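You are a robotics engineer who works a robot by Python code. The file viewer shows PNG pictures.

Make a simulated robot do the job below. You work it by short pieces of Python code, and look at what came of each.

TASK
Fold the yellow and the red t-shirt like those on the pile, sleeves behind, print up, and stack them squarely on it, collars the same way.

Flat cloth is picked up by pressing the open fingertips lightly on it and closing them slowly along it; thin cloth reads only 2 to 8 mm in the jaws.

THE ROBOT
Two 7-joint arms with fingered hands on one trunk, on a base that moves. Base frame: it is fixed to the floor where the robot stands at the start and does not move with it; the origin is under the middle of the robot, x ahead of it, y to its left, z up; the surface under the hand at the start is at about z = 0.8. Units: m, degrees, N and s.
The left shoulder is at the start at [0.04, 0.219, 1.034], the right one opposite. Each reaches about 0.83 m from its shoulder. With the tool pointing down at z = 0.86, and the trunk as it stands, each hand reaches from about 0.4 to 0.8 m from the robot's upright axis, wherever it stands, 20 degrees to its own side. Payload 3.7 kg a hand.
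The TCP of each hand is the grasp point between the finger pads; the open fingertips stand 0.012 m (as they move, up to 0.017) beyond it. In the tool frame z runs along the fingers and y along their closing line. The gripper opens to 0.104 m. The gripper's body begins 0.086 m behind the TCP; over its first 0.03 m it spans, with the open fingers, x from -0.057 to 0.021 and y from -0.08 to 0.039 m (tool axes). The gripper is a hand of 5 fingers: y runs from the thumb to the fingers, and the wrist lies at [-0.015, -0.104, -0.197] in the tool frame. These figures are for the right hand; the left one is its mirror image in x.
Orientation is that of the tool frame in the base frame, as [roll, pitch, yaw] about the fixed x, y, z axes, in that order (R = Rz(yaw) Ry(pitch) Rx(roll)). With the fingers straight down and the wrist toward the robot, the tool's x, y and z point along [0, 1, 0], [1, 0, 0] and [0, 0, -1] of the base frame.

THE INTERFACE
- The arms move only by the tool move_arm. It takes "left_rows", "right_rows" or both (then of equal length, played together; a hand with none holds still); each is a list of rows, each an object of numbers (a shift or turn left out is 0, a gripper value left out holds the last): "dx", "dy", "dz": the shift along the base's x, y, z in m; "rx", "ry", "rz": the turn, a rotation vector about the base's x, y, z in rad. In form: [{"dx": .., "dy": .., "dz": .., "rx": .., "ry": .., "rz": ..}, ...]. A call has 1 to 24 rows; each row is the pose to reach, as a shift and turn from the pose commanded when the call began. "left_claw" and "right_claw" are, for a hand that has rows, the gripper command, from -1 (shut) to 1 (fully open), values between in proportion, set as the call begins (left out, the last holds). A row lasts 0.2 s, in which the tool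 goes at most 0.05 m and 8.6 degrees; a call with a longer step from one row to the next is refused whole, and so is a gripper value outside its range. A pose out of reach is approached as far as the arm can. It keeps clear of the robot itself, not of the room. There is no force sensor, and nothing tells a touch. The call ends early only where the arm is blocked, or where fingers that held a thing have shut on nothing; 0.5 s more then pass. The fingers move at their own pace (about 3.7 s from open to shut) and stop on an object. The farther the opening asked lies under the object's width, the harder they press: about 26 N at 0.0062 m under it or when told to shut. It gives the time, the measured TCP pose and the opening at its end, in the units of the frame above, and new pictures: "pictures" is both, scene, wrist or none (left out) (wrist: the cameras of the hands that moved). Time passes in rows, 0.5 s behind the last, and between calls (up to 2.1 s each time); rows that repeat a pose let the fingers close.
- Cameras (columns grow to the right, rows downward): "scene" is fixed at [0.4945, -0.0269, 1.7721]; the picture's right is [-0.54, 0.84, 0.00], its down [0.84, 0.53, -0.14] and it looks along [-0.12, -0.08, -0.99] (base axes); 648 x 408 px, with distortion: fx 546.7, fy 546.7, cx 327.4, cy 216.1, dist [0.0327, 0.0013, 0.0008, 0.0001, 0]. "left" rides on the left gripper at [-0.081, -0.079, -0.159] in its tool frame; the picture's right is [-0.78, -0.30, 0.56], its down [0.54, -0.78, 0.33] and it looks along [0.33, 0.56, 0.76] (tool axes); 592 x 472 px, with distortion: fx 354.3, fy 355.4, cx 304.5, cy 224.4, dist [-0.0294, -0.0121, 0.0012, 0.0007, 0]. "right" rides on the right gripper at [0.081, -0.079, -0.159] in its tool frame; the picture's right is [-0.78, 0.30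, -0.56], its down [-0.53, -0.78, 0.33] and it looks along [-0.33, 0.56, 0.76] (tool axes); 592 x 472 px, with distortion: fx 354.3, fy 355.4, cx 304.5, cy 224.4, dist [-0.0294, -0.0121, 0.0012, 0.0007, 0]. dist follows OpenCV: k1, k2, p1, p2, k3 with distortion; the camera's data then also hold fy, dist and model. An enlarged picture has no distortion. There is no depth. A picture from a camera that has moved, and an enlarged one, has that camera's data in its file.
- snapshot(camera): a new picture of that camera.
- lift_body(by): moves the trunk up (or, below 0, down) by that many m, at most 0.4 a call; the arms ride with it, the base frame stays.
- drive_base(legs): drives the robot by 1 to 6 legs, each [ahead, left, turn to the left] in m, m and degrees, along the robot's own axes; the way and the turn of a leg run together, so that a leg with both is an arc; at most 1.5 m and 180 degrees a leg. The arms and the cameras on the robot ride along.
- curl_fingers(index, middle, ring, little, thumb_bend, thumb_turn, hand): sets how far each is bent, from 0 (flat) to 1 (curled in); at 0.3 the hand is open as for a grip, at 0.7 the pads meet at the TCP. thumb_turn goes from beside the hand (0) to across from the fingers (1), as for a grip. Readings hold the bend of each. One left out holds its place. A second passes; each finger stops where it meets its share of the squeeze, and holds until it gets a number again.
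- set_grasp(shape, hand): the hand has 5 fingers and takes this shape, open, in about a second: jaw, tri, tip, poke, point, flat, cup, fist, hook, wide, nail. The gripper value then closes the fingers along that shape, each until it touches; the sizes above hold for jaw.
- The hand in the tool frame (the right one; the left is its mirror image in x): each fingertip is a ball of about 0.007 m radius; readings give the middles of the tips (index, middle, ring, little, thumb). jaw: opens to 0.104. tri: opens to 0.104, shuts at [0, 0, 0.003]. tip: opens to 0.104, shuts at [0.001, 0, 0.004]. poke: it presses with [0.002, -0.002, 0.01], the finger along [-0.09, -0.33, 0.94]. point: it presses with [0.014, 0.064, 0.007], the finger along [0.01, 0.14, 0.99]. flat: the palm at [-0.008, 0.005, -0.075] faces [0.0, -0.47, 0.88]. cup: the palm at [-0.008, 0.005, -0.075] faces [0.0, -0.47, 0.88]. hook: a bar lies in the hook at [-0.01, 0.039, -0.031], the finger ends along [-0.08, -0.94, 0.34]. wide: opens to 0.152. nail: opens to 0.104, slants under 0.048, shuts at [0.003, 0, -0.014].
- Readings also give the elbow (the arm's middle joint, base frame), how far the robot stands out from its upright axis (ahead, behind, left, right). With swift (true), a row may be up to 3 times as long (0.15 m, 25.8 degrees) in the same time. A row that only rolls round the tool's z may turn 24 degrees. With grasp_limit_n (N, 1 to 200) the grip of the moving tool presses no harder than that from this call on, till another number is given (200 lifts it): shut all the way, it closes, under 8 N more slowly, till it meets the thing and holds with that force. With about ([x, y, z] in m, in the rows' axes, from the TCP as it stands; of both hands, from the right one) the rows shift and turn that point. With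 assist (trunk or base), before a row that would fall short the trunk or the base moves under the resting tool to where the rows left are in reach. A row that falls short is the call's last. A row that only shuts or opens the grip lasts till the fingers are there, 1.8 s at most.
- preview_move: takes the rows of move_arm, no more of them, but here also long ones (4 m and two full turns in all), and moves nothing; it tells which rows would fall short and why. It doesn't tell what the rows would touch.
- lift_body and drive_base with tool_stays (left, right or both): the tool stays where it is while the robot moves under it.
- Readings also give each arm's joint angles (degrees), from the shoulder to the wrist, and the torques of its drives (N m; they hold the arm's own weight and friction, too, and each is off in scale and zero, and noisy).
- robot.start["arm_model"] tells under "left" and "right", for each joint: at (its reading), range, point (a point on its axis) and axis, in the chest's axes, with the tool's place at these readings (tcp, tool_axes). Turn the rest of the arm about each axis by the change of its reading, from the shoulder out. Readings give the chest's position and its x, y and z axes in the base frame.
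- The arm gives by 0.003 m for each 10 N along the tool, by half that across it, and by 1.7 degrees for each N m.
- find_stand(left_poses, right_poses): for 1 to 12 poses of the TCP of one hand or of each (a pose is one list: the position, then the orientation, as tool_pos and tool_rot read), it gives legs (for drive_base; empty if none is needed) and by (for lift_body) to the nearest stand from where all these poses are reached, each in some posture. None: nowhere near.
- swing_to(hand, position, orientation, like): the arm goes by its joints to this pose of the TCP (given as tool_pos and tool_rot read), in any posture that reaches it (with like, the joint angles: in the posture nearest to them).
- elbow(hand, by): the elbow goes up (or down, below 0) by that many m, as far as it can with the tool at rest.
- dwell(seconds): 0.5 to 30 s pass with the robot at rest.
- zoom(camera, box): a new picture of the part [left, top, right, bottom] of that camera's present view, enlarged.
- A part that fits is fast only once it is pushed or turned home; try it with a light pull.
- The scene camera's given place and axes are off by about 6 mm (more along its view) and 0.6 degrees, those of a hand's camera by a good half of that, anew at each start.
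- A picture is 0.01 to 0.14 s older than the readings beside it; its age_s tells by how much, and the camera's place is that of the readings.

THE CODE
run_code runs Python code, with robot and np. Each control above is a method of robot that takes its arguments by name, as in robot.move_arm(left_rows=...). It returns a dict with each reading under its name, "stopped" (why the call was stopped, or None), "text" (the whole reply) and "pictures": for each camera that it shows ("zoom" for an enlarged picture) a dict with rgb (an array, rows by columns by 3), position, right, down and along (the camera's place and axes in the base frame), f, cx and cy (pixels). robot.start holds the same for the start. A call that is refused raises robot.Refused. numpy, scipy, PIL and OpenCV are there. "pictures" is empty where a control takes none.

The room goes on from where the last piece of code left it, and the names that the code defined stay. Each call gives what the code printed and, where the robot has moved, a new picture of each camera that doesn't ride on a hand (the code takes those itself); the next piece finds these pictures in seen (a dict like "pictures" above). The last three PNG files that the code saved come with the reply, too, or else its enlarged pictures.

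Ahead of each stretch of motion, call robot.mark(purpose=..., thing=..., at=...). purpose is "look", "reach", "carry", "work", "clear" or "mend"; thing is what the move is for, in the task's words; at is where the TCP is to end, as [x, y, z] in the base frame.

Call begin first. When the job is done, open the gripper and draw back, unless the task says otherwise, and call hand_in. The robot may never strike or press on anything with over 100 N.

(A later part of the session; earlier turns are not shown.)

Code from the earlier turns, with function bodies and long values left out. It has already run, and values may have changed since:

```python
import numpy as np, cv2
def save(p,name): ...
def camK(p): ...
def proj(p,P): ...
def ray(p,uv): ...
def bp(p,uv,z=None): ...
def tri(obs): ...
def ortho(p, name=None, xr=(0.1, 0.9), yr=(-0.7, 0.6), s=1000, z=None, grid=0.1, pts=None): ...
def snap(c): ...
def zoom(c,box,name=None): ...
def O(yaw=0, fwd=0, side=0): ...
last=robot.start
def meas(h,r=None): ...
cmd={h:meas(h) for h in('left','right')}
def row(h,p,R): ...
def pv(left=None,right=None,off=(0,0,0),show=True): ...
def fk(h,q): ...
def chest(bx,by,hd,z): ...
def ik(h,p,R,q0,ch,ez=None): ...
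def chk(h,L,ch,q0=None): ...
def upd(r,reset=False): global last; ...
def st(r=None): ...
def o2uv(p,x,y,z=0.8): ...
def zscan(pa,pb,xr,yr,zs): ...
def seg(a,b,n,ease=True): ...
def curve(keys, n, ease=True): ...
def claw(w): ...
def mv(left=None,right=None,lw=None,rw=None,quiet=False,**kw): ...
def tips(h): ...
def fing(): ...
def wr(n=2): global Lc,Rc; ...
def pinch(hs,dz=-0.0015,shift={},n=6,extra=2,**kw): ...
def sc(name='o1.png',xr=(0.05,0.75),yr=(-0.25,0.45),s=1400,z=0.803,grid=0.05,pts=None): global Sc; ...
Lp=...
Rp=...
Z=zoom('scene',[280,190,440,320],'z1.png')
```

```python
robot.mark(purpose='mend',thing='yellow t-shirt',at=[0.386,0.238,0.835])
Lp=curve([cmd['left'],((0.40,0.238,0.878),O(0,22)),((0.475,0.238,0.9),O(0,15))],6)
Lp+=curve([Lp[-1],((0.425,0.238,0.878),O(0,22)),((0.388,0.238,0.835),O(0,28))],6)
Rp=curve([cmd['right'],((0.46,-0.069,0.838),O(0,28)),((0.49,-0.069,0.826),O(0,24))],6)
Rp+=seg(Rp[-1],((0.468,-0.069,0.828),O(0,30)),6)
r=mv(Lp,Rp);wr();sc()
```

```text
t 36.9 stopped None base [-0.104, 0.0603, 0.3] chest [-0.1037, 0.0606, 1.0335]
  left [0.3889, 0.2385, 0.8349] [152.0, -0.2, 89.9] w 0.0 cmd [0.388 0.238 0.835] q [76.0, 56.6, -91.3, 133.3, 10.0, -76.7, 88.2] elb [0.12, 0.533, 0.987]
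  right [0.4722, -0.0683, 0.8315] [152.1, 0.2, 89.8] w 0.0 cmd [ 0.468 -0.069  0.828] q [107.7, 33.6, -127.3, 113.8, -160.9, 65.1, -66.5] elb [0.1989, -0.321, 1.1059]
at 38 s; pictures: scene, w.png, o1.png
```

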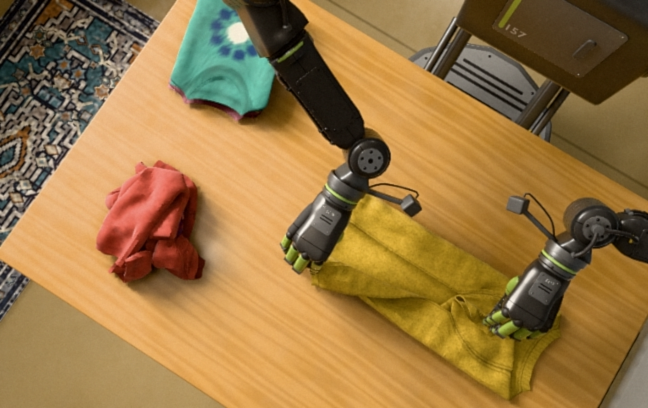

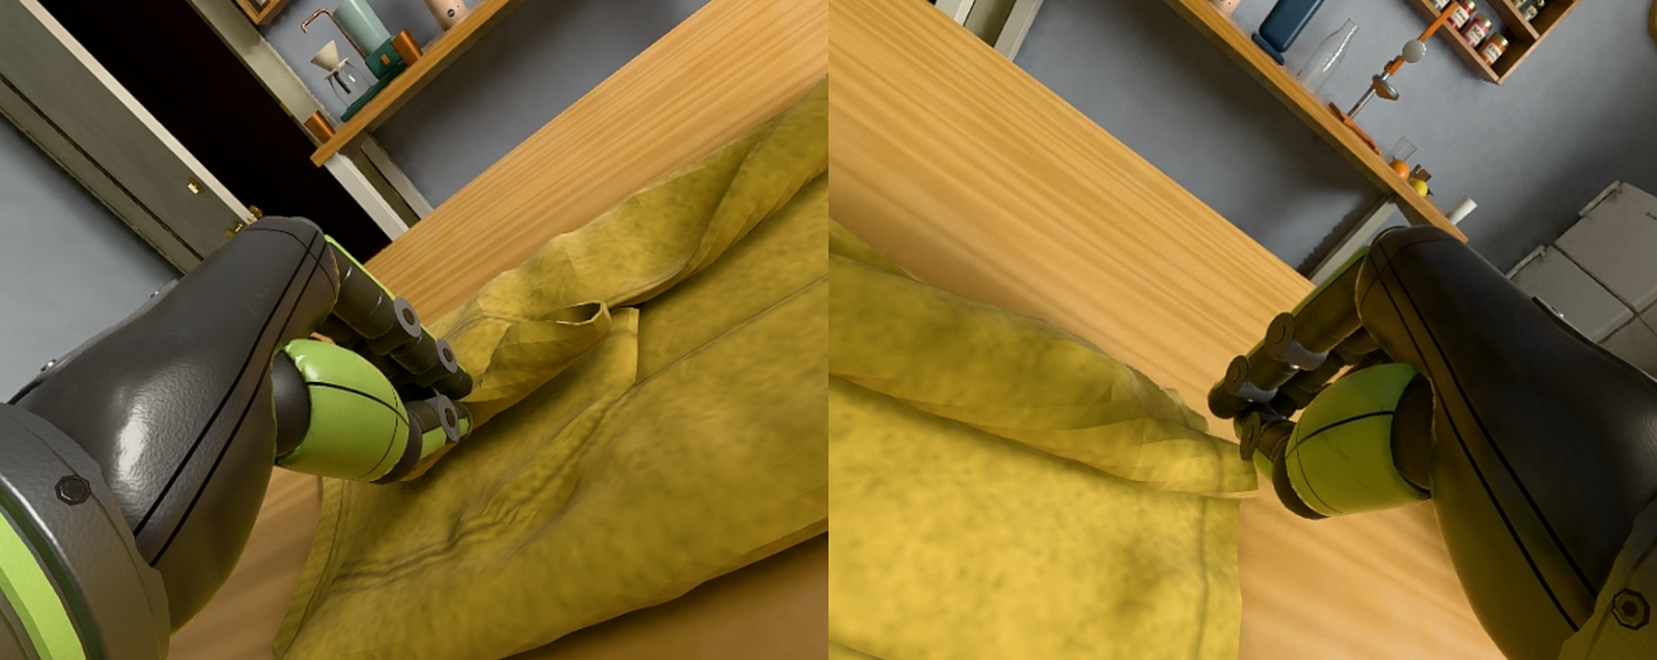

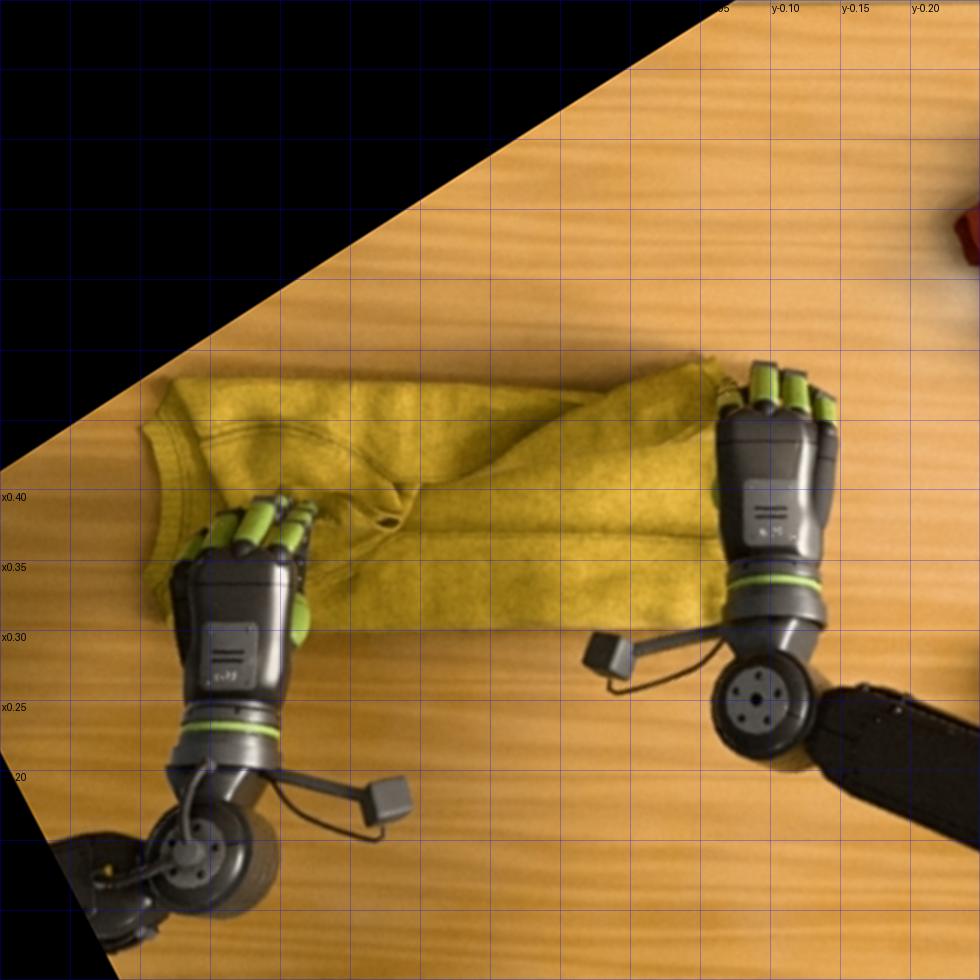

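```python
r=robot.snapshot(camera='right');print(r['text'][:1500])
p=r['pictures']['right'];P,Rr=meas('right');print(p['position'],P+Rr.apply([0.081,-0.079,-0.159]),cmd['right'][0]+cmd['right'][1].apply([0.081,-0.079,-0.159]))
fing()
Z=zoom('scene',[270,200,430,330],'z1.png')
ortho(Z,'o1.png',xr=(0.28,0.55),yr=(-0.15,0.2),s=3000,z=0.815,grid=0.05)
zoom('right',[100,150,400,400],'z2.png')
```

```text
taken
[0.3293 0.0144 0.9359] [0.32826656 0.01356389 0.93476891] [0.32008399 0.012      0.92619804]
left bend [0.68, 0.71, 0.72, 0.72, 0.7, 1.0] 
 tool [[-0.0066, 0.0052, 0.005], [0.0085, 0.0018, 0.0042], [0.0271, -0.0001, 0.0001], [0.0434, 0.0019, -0.0115], [-0.0005, -0.0067, 0.0035]] 
 tq [15.76, -0.06, 5.22, 0.74, -0.8, 0.02, 0.16]
right bend [0.71, 0.69, 0.71, 0.71, 0.72, 1.0] 
 tool [[0.0086, -0.0009, 0.0028], [-0.0118, 0.0067, 0.0058], [-0.0279, 0.0038, -0.0004], [-0.0431, 0.0061, -0.0119], [-0.0034, 0.001, -0.0007]] 
 tq [15.75, -1.29, 5.25, -1.08, -0.94, 0.42, -0.04]
at 38 s; pictures: z1.png, o1.png, z2.png
```

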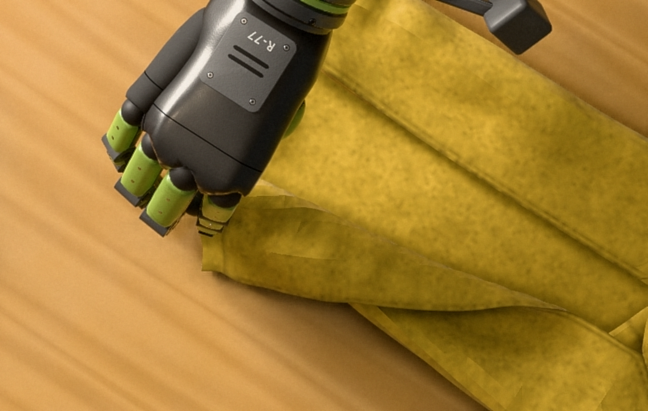

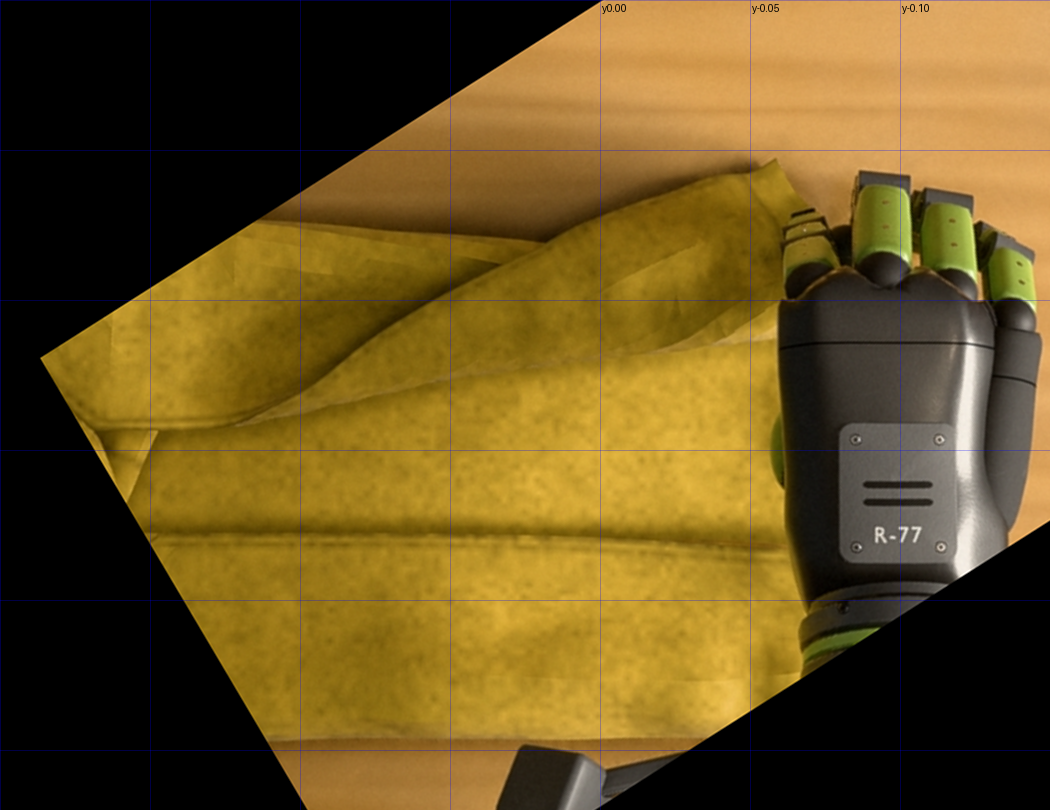

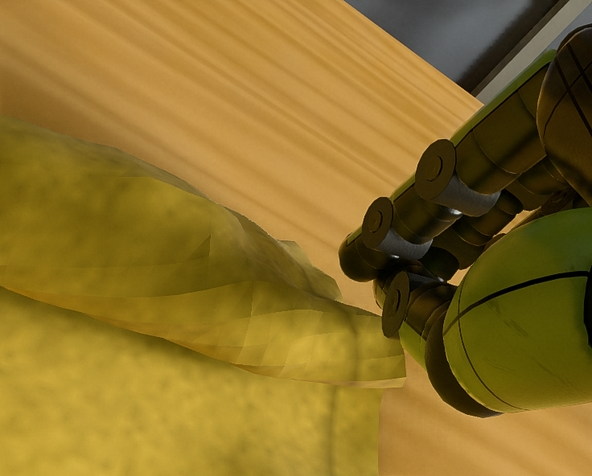

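```python
robot.mark(purpose='mend',thing='yellow t-shirt',at=[0.5,-0.04,0.82])
cmd['right']=meas('right')
Rp=curve([cmd['right'],((0.49,-0.06,0.855),O(0,10)),((0.505,-0.042,0.855),O(0,-25))],9)
q=pv(None,Rp+[((0.505,-0.042,0.815),O(0,-25))])
if 'every row' in q['text']:
    r=mv(None,Rp,None,0.03);wr()
    Z2=zoom('right',[100,150,400,400],'z2.png')
    ortho(Rc,'o1.png',xr=(0.35,0.6),yr=(-0.15,0.15),s=3000,z=0.812,grid=0.05)
```

```text
every row is in reach
right fingertips at the last pose, as now bent (base frame): [[0.505, -0.033, 0.811], [0.507, -0.054, 0.808], [0.509, -0.07, 0.814], [0.516, -0.085, 0.824], [0.505, -0.045, 0.817]]
t 39.9 stopped None base [-0.104, 0.0603, 0.3] chest [-0.103, 0.0612, 1.0335]
  left [0.3888, 0.2385, 0.8341] [151.9, -0.1, 89.8] w 0.0 cmd [0.388 0.238 0.835] q [75.9, 56.5, -91.4, 133.5, 9.8, -76.9, 88.3] elb [0.12, 0.533, 0.987]
  right [0.5048, -0.0408, 0.8555] [-154.9, -0.1, 89.9] w 0.0286 cmd [ 0.505 -0.042  0.855] q [104.0, 12.5, -112.5, 51.2, -74.1, 74.2, -143.7] elb [0.241, -0.2091, 1.103]
at 40 s; pictures: scene, w.png, z2.png, o1.png
```

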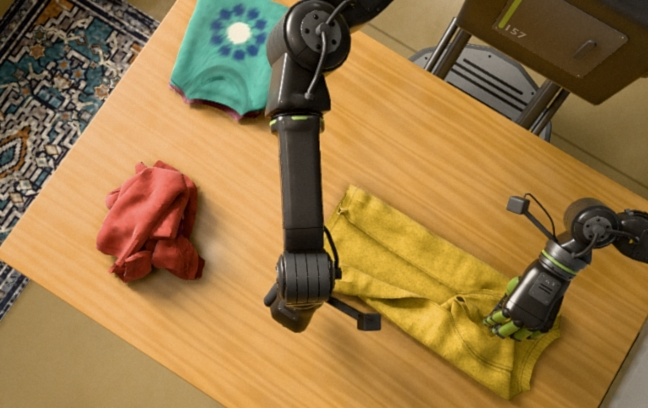

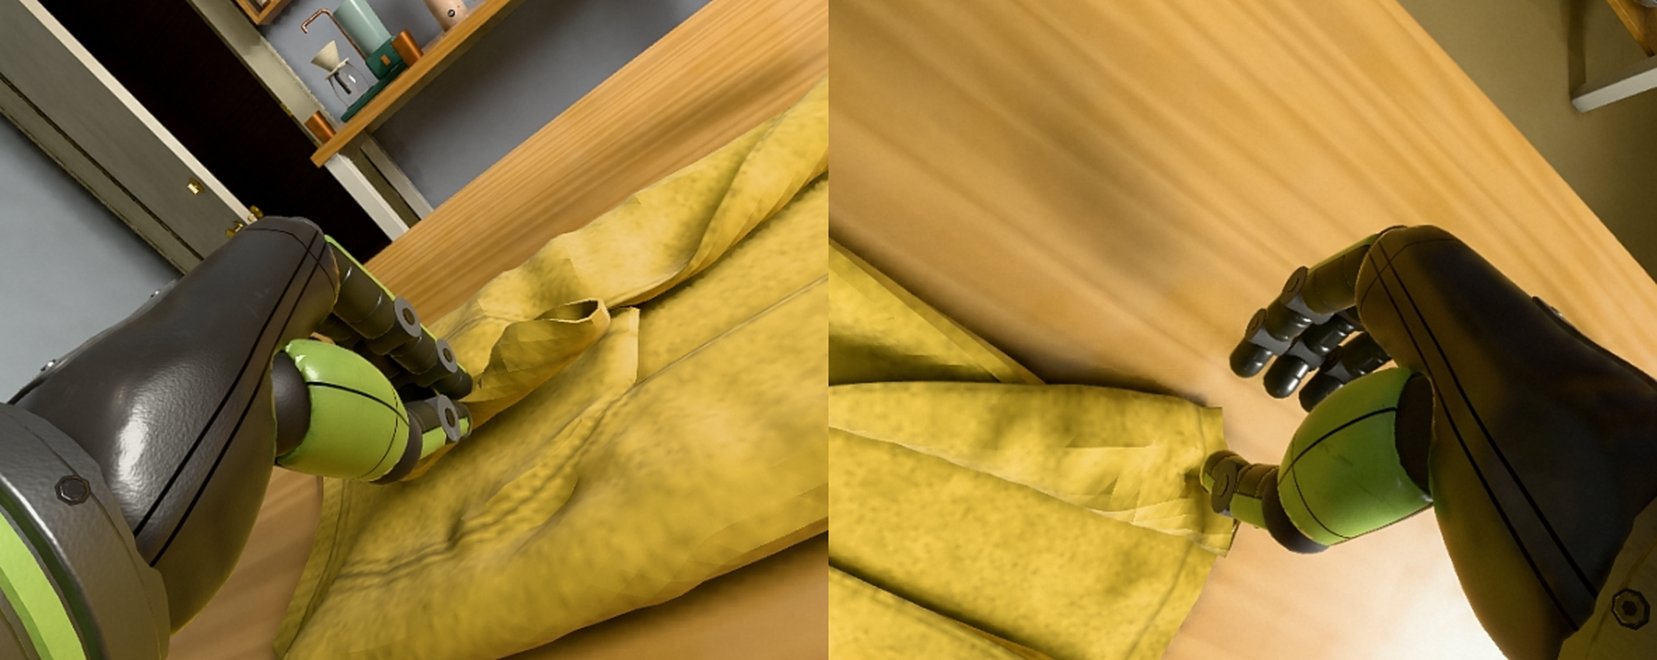

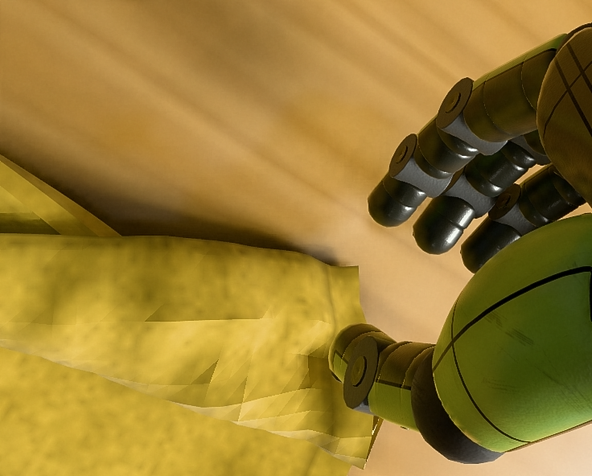

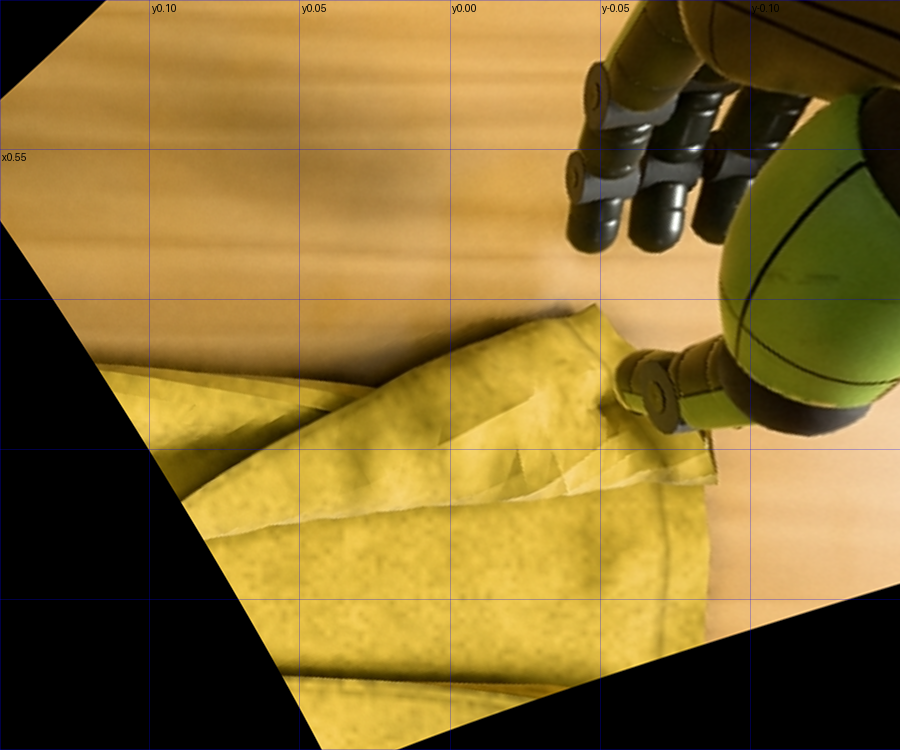

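```python
r=mv(None,seg(cmd['right'],((0.491,-0.035,0.8175),O(0,-25)),4),quiet=True)
Rp=seg(cmd['right'],((0.482,-0.035,0.8105),O(0,-25)),5,False);Rp+=[Rp[-1]]*2
r=mv(None,Rp,None,0,grasp_limit_n=10);fing()
Z2=zoom('right',[150,170,400,370],'z2.png')
```

```text
t 44.0 stopped None base [-0.104, 0.0603, 0.3] chest [-0.1032, 0.0611, 1.0335]
  left [0.3888, 0.2384, 0.8341] [152.0, -0.1, 89.9] w 0.0 cmd [0.388 0.238 0.835] q [75.9, 56.5, -91.4, 133.4, 9.8, -76.9, 88.3] elb [0.12, 0.533, 0.987]
  right [0.4825, -0.0347, 0.8116] [-155.1, 0.0, 89.9] w 0.0 cmd [ 0.482  -0.035   0.8105] q [102.2, 15.6, -114.5, 61.5, -77.7, 68.6, -136.1] elb [0.2399, -0.226, 1.0918]
left bend [0.68, 0.71, 0.72, 0.72, 0.7, 1.0] 
 tool [[-0.0066, 0.0052, 0.005], [0.0085, 0.0018, 0.0042], [0.0271, -0.0001, 0.0001], [0.0434, 0.0019, -0.0115], [-0.0005, -0.0067, 0.0035]] 
 tq [16.44, 0.35, 5.67, 0.83, -0.73, 0.07, 0.07]
right bend [0.7, 0.71, 0.72, 0.72, 0.7, 1.0] 
 tool [[0.0079, 0.0017, 0.0038], [-0.0111, 0.0012, 0.0035], [-0.028, 0.0001, -0.0006], [-0.0437, 0.0015, -0.0133], [0.0002, -0.0057, 0.0042]] 
 tq [19.05, -1.13, 4.65, -2.26, -0.26, -0.16, -0.04]
at 44 s; pictures: scene, z2.png
```

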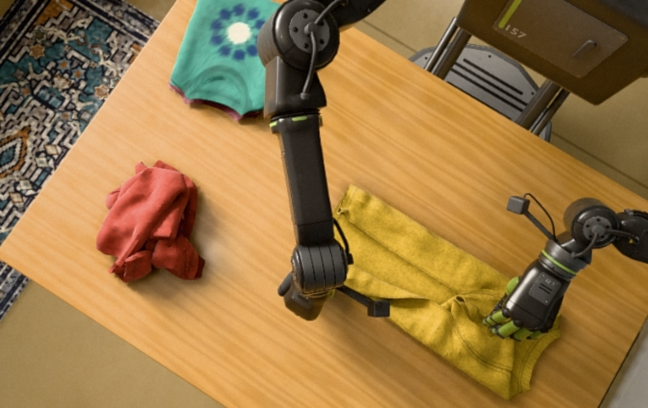

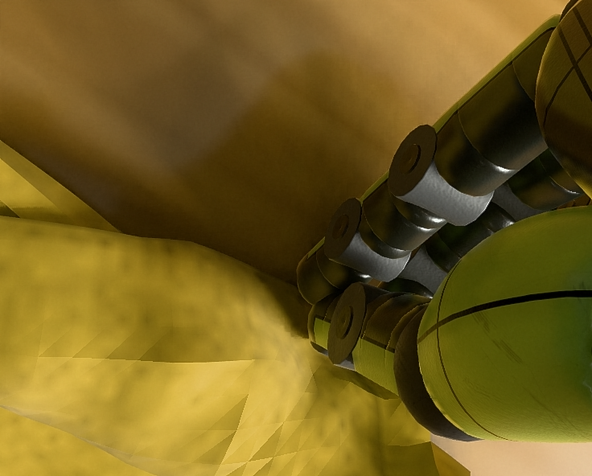

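```python
Rp=curve([cmd['right'],((0.49,-0.048,0.84),O(0,-20)),((0.505,-0.07,0.856),O(0,-10))],6)
r=mv(None,Rp);wr();sc()
```

```text
t 48.1 stopped None base [-0.104, 0.0603, 0.3] chest [-0.1032, 0.0608, 1.0337]
  left [0.3888, 0.2382, 0.834] [152.0, -0.2, 89.9] w 0.0 cmd [0.388 0.238 0.835] q [75.8, 56.5, -91.4, 133.4, 9.8, -76.8, 88.3] elb [0.12, 0.533, 0.987]
  right [0.5057, -0.0696, 0.8569] [-170.2, 0.0, 90.0] w 0.0 cmd [ 0.505 -0.07   0.856] q [110.7, 24.1, -118.4, 75.8, -88.4, 58.4, -127.2] elb [0.2159, -0.2719, 1.13]
at 50 s; pictures: scene, w.png, o1.png
```

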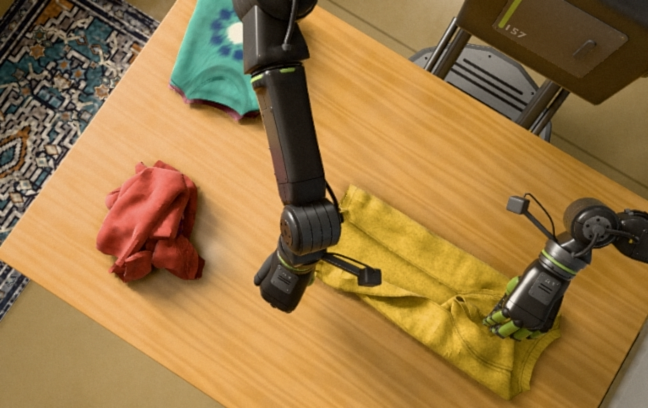

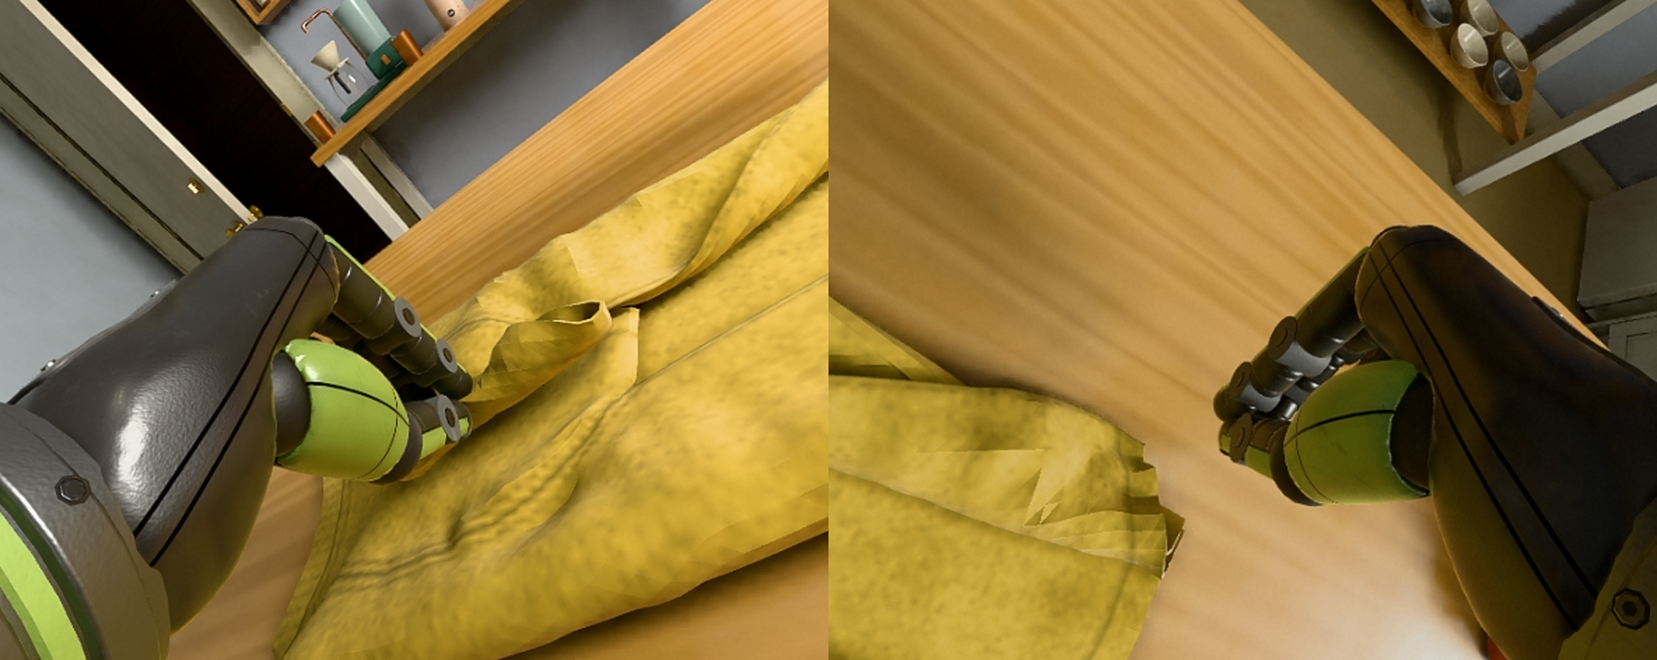

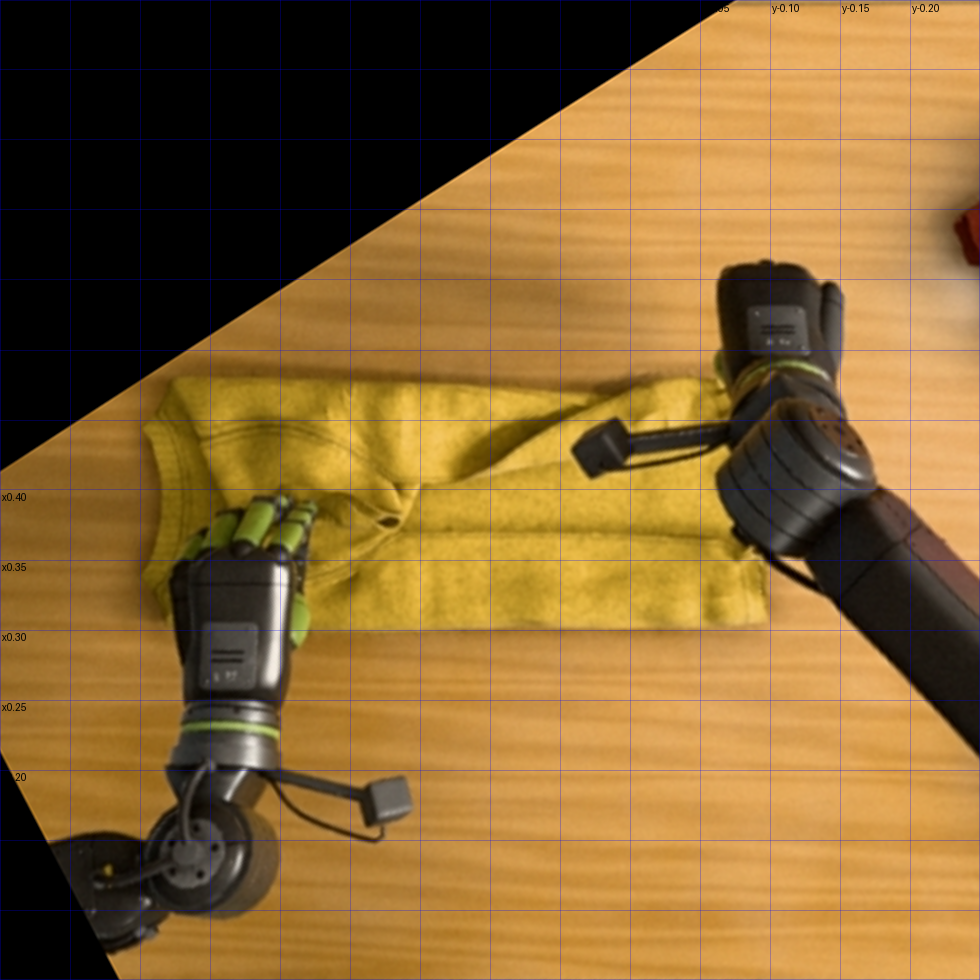

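```python
Z2=zoom('right',[0,220,300,460],'z2.png')
ortho(Z2,'o1.png',xr=(0.39,0.53),yr=(-0.12,0.08),s=5000,z=0.815,grid=0.02)
Z=zoom('scene',[300,230,420,320],'z1.png')
```

```text
at 52 s; pictures: z2.png, o1.png, z1.png
```

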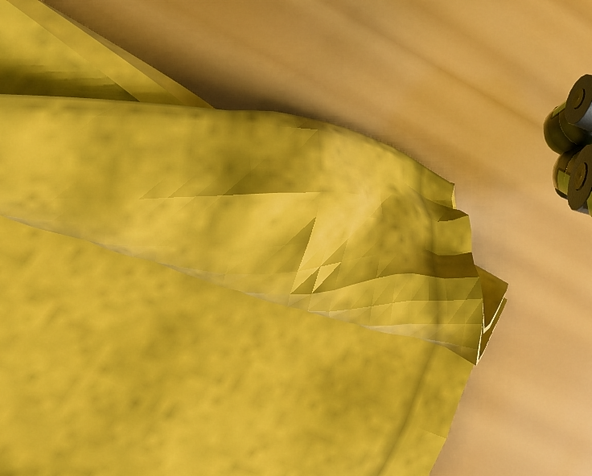

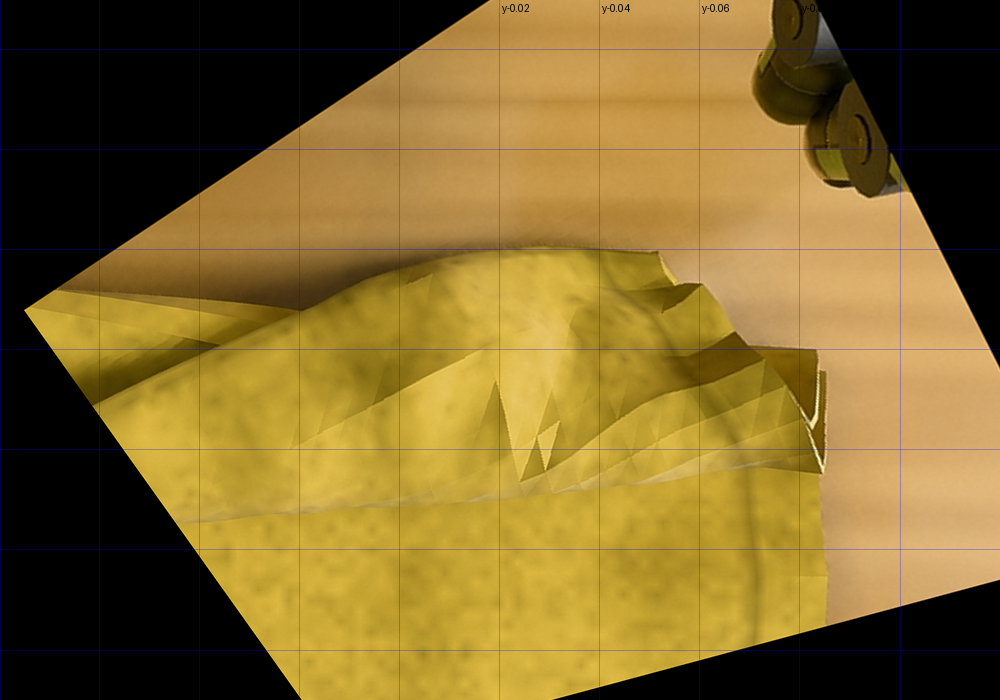

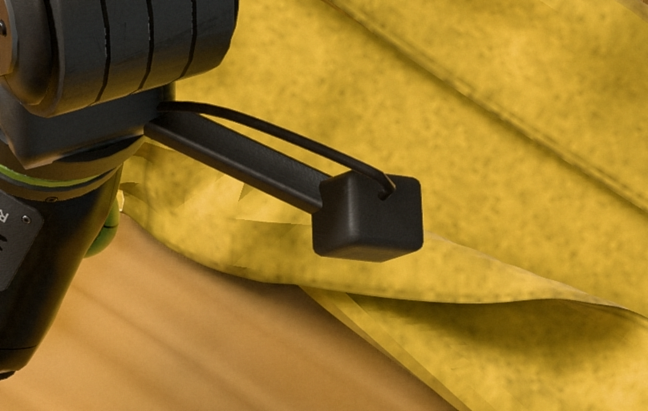

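```python
def CH(r=None):
    r=r or last
    return np.array(r['chest position']),np.array(r['chest axes']).T
def at_tip(tip,R,off):  # TCP that puts a tool point at tip
    return np.array(tip,float)-R.apply(off)
TH=np.array([0,-0.0228,0.003])
for yaw,side in((100,-12),(95,-18),(105,-15)):
    Ra=O(yaw,12,side);Rb=O(yaw,0,side)
    print(np.round(Ra.apply([0,0,1]),2))
    seq=[(at_tip((0.473,-0.044,0.83),Ra,TH),Ra),(at_tip((0.473,-0.044,0.805),Ra,TH),Ra),(at_tip((0.54,-0.075,0.805),Ra,TH),Ra),(at_tip((0.54,-0.075,0.805),Rb,TH),Rb),((0.48,-0.065,0.865),O(90,0,-25)),((0.425,-0.07,0.828),O(90,0,-40))]
    chk('right',seq,CH())
    pv(None,seq)
```

```text
[ 0.16  0.24 -0.96]
right [ 0.468 -0.023  0.838] err 0.006 6.7 [ 110   22 -144   65 -161  -55 -121] elb [ 0.22 -0.27  1.12] wr [ 0.47 -0.18  0.99]
right [ 0.468 -0.023  0.813] err 0.006 6.1 [ 107   22 -144   65 -161  -54 -123] elb [ 0.23 -0.27  1.11] wr [ 0.47 -0.18  0.97]
right [ 0.535 -0.054  0.813] err 0.002 4.8 [  86    7 -144    5 -161  -88 -114] elb [ 0.25 -0.18  1.  ] wr [ 0.54 -0.21  0.97]
right [ 0.535 -0.053  0.808] err 0.011 15.9 [  85    6 -144    5 -161  -85 -115] elb [ 0.25 -0.18  0.99] wr [ 0.54 -0.21  0.96]
right [ 0.48  -0.065  0.865] err 0.062 24.1 [  91    8 -144    5 -161  -91 -111] elb [ 0.25 -0.19  1.02] wr [ 0.54 -0.23  1.02]
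right [ 0.425 -0.07   0.828] err 0.107 34.9 [  86   10 -144    5 -161  -93 -124] elb [ 0.25 -0.2   1.  ] wr [ 0.54 -0.24  0.97]
right hand would fall short: row 1, 2, 3, 4, 5, 6 (row 1: joint 7 at its end (1 is at the shoulder); short by 0.037 m and 62.0 degrees; another posture of the arm reaches the last pose; with assist the robot looks for a place from which the rows are in reach)
right fingertips at the last pose, as now bent (base frame): [[0.423, -0.068, 0.821], [0.436, -0.067, 0.832], [0.447, -0.067, 0.846], [0.45, -0.065, 0.866], [0.429, -0.077, 0.827]]
[ 0.28  0.23 -0.93]
right [ 0.469 -0.023  0.837] err 0.004 4.0 [ 114   26 -144   76 -161  -41 -125] elb [ 0.21 -0.28  1.14] wr [ 0.44 -0.18  0.99]
right [ 0.469 -0.023  0.812] err 0.003 3.1 [ 111   25 -144   75 -161  -40 -127] elb [ 0.21 -0.28  1.12] wr [ 0.44 -0.17  0.97]
right [ 0.536 -0.054  0.812] err 0.002 3.6 [ 101   19 -144   46 -161  -59 -123] elb [ 0.24 -0.25  1.08] wr [ 0.51 -0.21  0.97]
right [ 0.537 -0.052  0.808] err 0.009 12.9 [ 105   21 -144   59 -161  -42 -126] elb [ 0.23 -0.26  1.1 ] wr [ 0.48 -0.19  0.96]
right [ 0.48  -0.065  0.865] err 0.015 12.4 [ 121   34 -144   92 -161  -18 -131] elb [ 0.18 -0.32  1.16] wr [ 0.39 -0.19  1.01]
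right [ 0.425 -0.07   0.828] err 0.000 0.1 [ 123   41 -144  111 -138    4 -169] elb [ 0.15 -0.36  1.16] wr [ 0.31 -0.17  0.99]
right hand would fall short: row 1, 2, 3, 4, 5, 6 (row 1: joint 7 at its end (1 is at the shoulder); short by 0.034 m and 56.0 degrees; another posture of the arm reaches the last pose; with assist the robot looks for a place from which the rows are in reach)
right fingertips at the last pose, as now bent (base frame): [[0.423, -0.068, 0.821], [0.436, -0.067, 0.832], [0.447, -0.067, 0.846], [0.45, -0.065, 0.866], [0.429, -0.077, 0.827]]
[ 0.19  0.27 -0.94]
right [ 0.465 -0.024  0.837] err 0.007 6.7 [ 109   22 -144   64 -161  -58 -127] elb [ 0.22 -0.27  1.12] wr [ 0.47 -0.18  0.99]
right [ 0.465 -0.024  0.812] err 0.006 6.2 [ 107   22 -144   64 -161  -56 -129] elb [ 0.23 -0.26  1.1 ] wr [ 0.47 -0.18  0.96]
right [ 0.532 -0.055  0.812] err 0.001 4.5 [  86    7 -144    5 -161  -90 -120] elb [ 0.25 -0.18  1.  ] wr [ 0.54 -0.21  0.97]
right [ 0.533 -0.053  0.808] err 0.011 15.2 [  85    6 -144    5 -161  -86 -120] elb [ 0.25 -0.18  0.99] wr [ 0.54 -0.21  0.96]
right [ 0.48  -0.065  0.865] err 0.062 24.1 [  91    8 -144    5 -161  -91 -111] elb [ 0.25 -0.19  1.02] wr [ 0.54 -0.23  1.02]
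right [ 0.425 -0.07   0.828] err 0.107 34.9 [  86   10 -144    5 -161  -93 -124] elb [ 0.25 -0.2   1.  ] wr [ 0.54 -0.24  0.97]
right hand would fall short: row 1, 2, 3, 4, 5, 6 (row 1: joint 7 at its end (1 is at the shoulder); short by 0.039 m and 67.0 degrees; another posture of the arm reaches the last pose; with assist the robot looks for a place from which the rows are in reach)
right fingertips at the last pose, as now bent (base frame): [[0.423, -0.068, 0.821], [0.436, -0.067, 0.832], [0.447, -0.067, 0.846], [0.45, -0.065, 0.866], [0.429, -0.077, 0.827]]
at 56 s; pictures: scene
```

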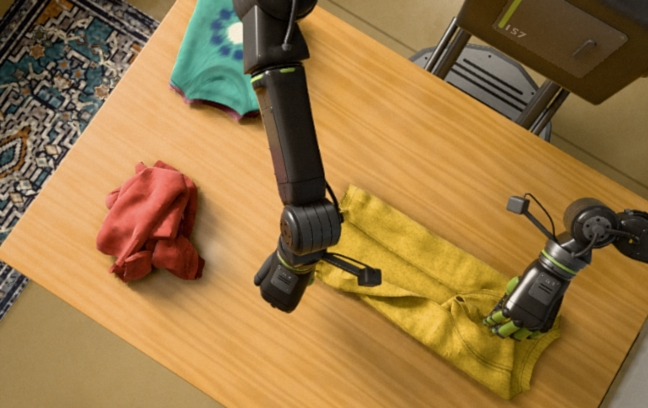

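```python
q=np.array(last['right_joint angles']);q2=q.copy();q2[4]+=180;q2[5]*=-1;q2[6]+=180
print(q2,fk('right',q)[0],fk('right',q2)[0],np.round(fk('right',q)[1]-fk('right',q2)[1],2).ravel())
for yaw,side in((100,-12),(95,-15),(90,-10)):
    Ra=O(yaw,12,side);Rb=O(yaw,0,side)
    seq=[(at_tip((0.473,-0.044,0.87),Ra,TH),Ra),(at_tip((0.473,-0.044,0.805),Ra,TH),Ra),(at_tip((0.54,-0.075,0.805),Ra,TH),Ra),(at_tip((0.54,-0.075,0.805),Rb,TH),Rb),((0.48,-0.065,0.865),O(90,0,-25)),((0.425,-0.07,0.828),O(90,0,-40))]
    chk('right',seq,CH(),q2);print()
```

```text
[ 110.7   24.1 -118.4   75.8   91.6  -58.4   52.8] [ 0.60799305 -0.13102233 -0.17377301] [ 0.60784465 -0.13091116 -0.17381248] [-0.  0.  0. -0.  0.  0.  0.  0. -0.]
right [ 0.468 -0.023  0.878] err 0.000 0.0 [ 89  32 -85  65 131 -68 -80] elb [ 0.22 -0.31  1.03] wr [ 0.47 -0.17  1.05]
right [ 0.468 -0.023  0.813] err 0.000 0.0 [ 83  32 -86  64 131 -64 -86] elb [ 0.21 -0.31  1.  ] wr [ 0.47 -0.17  0.98]
right [ 0.535 -0.054  0.813] err 0.000 0.0 [  84   14  -84   21  133  -82 -104] elb [ 0.25 -0.22  1.  ] wr [ 0.54 -0.2   0.98]
right [ 0.535 -0.053  0.808] err 0.000 0.0 [ 87  17 -90  36 126 -73 -92] elb [ 0.24 -0.23  1.02] wr [ 0.53 -0.16  1.  ]
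right [ 0.48  -0.065  0.865] err 0.000 0.0 [ 94  42 -93  86 109 -49 -61] elb [ 0.18 -0.36  1.05] wr [ 0.41 -0.17  1.05]
right [ 0.425 -0.07   0.828] err 0.000 0.0 [ 85  55 -92 111  75 -34 -42] elb [ 0.13 -0.41  1.01] wr [ 0.31 -0.17  0.99]

right [ 0.469 -0.023  0.877] err 0.000 0.0 [ 88  35 -85  72 127 -60 -75] elb [ 0.21 -0.33  1.03] wr [ 0.45 -0.17  1.05]
right [ 0.469 -0.023  0.812] err 0.000 0.0 [ 82  35 -86  71 126 -56 -80] elb [ 0.2  -0.32  1.  ] wr [ 0.45 -0.17  0.98]
right [ 0.536 -0.054  0.812] err 0.000 0.0 [ 82  23 -82  40 130 -70 -95] elb [ 0.23 -0.26  1.  ] wr [ 0.52 -0.2   0.98]
right [ 0.537 -0.052  0.808] err 0.000 0.0 [ 87  23 -89  47 122 -64 -84] elb [ 0.24 -0.26  1.02] wr [ 0.51 -0.16  1.  ]
right [ 0.48  -0.065  0.865] err 0.000 0.0 [ 93  42 -92  86 108 -49 -61] elb [ 0.18 -0.36  1.05] wr [ 0.41 -0.17  1.05]
right [ 0.425 -0.07   0.828] err 0.000 0.0 [ 84  55 -91 111  75 -34 -42] elb [ 0.13 -0.41  1.01] wr [ 0.31 -0.17  0.99]

right [ 0.472 -0.022  0.878] err 0.000 0.0 [ 91  35 -90  70 130 -59 -70] elb [ 0.21 -0.32  1.04] wr [ 0.46 -0.17  1.05]
right [ 0.472 -0.022  0.813] err 0.000 0.0 [ 85  34 -90  70 129 -54 -75] elb [ 0.21 -0.32  1.01] wr [ 0.46 -0.17  0.98]
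right [ 0.539 -0.053  0.813] err 0.000 0.0 [ 84  21 -86  37 134 -69 -90] elb [ 0.24 -0.25  1.  ] wr [ 0.52 -0.2   0.98]
right [ 0.539 -0.052  0.808] err 0.000 0.0 [ 88  20 -94  41 126 -66 -80] elb [ 0.24 -0.25  1.02] wr [ 0.52 -0.16  1.  ]
right [ 0.48  -0.065  0.865] err 0.000 0.0 [ 96  42 -96  86 111 -47 -62] elb [ 0.18 -0.36  1.06] wr [ 0.41 -0.17  1.05]
right [ 0.425 -0.07   0.828] err 0.000 0.0 [ 87  55 -95 111  75 -32 -41] elb [ 0.13 -0.41  1.02] wr [ 0.31 -0.17  0.99]
at 56 s; pictures: none, as the robot has not moved
```

```python
def simswing(h,qa,qb,ch):
    c,Rc=ch;sx=1 if h=='right' else -1
    for t in np.linspace(0,1,9):
        P,M,pts=fk(h,qa+(qb-qa)*t)
        f=lambda v:np.round(Rc@(P+M@np.array(v))+c,2)
        print('%.2f'%t,'tcp',f([0,0,0]),'cam',f([0.081*sx,-0.079,-0.159]),'wr',np.round(Rc@pts[5]+c,2))
Ra=O(100,12,-12)
Ph=at_tip((0.473,-0.044,0.885),Ra,TH)
qb,e,a,_=ik('right',Ph,Ra,np.array([89,32,-85,65,131,-68,-80.]),CH());print(qb,e,a)
simswing('right',np.array(last['right_joint angles']),qb,CH())
```

```text
[ 90.31305197  31.80272834 -84.58857882  64.52721218 131.41648514
 -68.99429678 -79.26600406] 9.735468860790444e-09 4.889907304477372e-06
0.00 tcp [ 0.5  -0.07  0.86] cam [0.45 0.01 1.03] wr [ 0.43 -0.08  1.07]
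0.12 tcp [0.49 0.04 0.9 ] cam [0.47 0.01 1.09] wr [ 0.44 -0.09  1.07]
0.25 tcp [0.52 0.1  0.99] cam [ 0.51 -0.04  1.13] wr [ 0.44 -0.09  1.07]
0.38 tcp [0.58 0.08 1.07] cam [ 0.54 -0.1   1.13] wr [ 0.45 -0.1   1.07]
0.50 tcp [0.64 0.01 1.09] cam [ 0.55 -0.16  1.08] wr [ 0.45 -0.11  1.07]
0.62 tcp [ 0.67 -0.07  1.04] cam [ 0.52 -0.19  1.01] wr [ 0.46 -0.12  1.07]
0.75 tcp [ 0.65 -0.1   0.95] cam [ 0.47 -0.18  0.97] wr [ 0.46 -0.14  1.07]
0.88 tcp [ 0.57 -0.07  0.88] cam [ 0.42 -0.16  0.97] wr [ 0.47 -0.15  1.07]
1.00 tcp [ 0.47 -0.02  0.89] cam [ 0.38 -0.15  1.01] wr [ 0.47 -0.17  1.06]
at 56 s; pictures: none, as the robot has not moved
```

```python
def swing(h,p,R,like=None):
    kw=dict(hand=h,position=[float(v) for v in p],orientation=[float(v) for v in R.as_euler('xyz',degrees=True)])
    if like is not None: kw['like']=[float(v) for v in like]
    r=robot.swing_to(**kw);upd(r);cmd[h]=(np.array(p,float),R)
    if np.linalg.norm(meas(h)[0]-p)>0.005: cmd[h]=meas(h)
    st();return r
robot.mark(purpose='mend',thing='yellow t-shirt',at=[0.468,-0.023,0.813])
r=swing('right',Ph,Ra,qb)
r=mv(None,seg(cmd['right'],(at_tip((0.473,-0.044,0.84),Ra,TH),Ra),5),None,0.03,grasp_limit_n=200);wr();fing()
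ortho(Rc,'o1.png',xr=(0.39,0.6),yr=(-0.12,0.12),s=4000,z=0.812,grid=0.02,pts=list(tips('right')))
```

```text
t 61.3 stopped None base [-0.104, 0.0603, 0.3] chest [-0.1034, 0.0606, 1.0358]
  left [0.389, 0.238, 0.835] [151.9, -0.2, 89.9] w 0.0 cmd [0.388 0.238 0.835] q [76.4, 56.5, -92.4, 133.3, 9.5, -76.7, 88.9] elb [0.1201, 0.533, 0.991]
  right [0.4679, -0.0236, 0.893] [167.9, 12.0, -170.1] w 0.0 cmd [ 0.4677 -0.0229  0.8925] q [89.2, 32.1, -82.6, 65.1, 129.8, -69.4, -78.5] elb [0.2139, -0.3099, 1.0349]
t 62.9 stopped None base [-0.104, 0.0603, 0.3] chest [-0.1033, 0.0607, 1.0357]
  left [0.3889, 0.238, 0.8345] [151.9, -0.2, 89.9] w 0.0 cmd [0.388 0.238 0.835] q [76.4, 56.5, -92.4, 133.3, 9.5, -76.7, 88.9] elb [0.1202, 0.5331, 0.99]
  right [0.468, -0.0234, 0.8475] [168.0, 12.1, -170.1] w 0.0281 cmd [ 0.4677 -0.0229  0.8475] q [84.1, 32.1, -82.1, 65.3, 127.8, -66.7, -81.5] elb [0.2131, -0.31, 1.01]
left bend [0.68, 0.71, 0.72, 0.72, 0.7, 1.0] 
 tool [[-0.0066, 0.0052, 0.005], [0.0085, 0.0018, 0.0042], [0.0271, -0.0001, 0.0001], [0.0434, 0.0019, -0.0115], [-0.0005, -0.0067, 0.0035]] 
 tq [16.36, 1.03, 5.16, 1.32, -0.76, 0.08, 0.1]
right bend [0.58, 0.58, 0.58, 0.59, 0.59, 1.0] 
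 tool [[0.0064, 0.0214, 0.0041], [-0.0107, 0.0216, 0.0042], [-0.0284, 0.0227, -0.0002], [-0.0427, 0.0238, -0.0113], [0.0006, -0.0227, 0.0034]] 
 tq [17.62, -0.55, 5.98, 0.41, 0.7, 0.32, -0.05]
at 63 s; pictures: scene, w.png, o1.png
```

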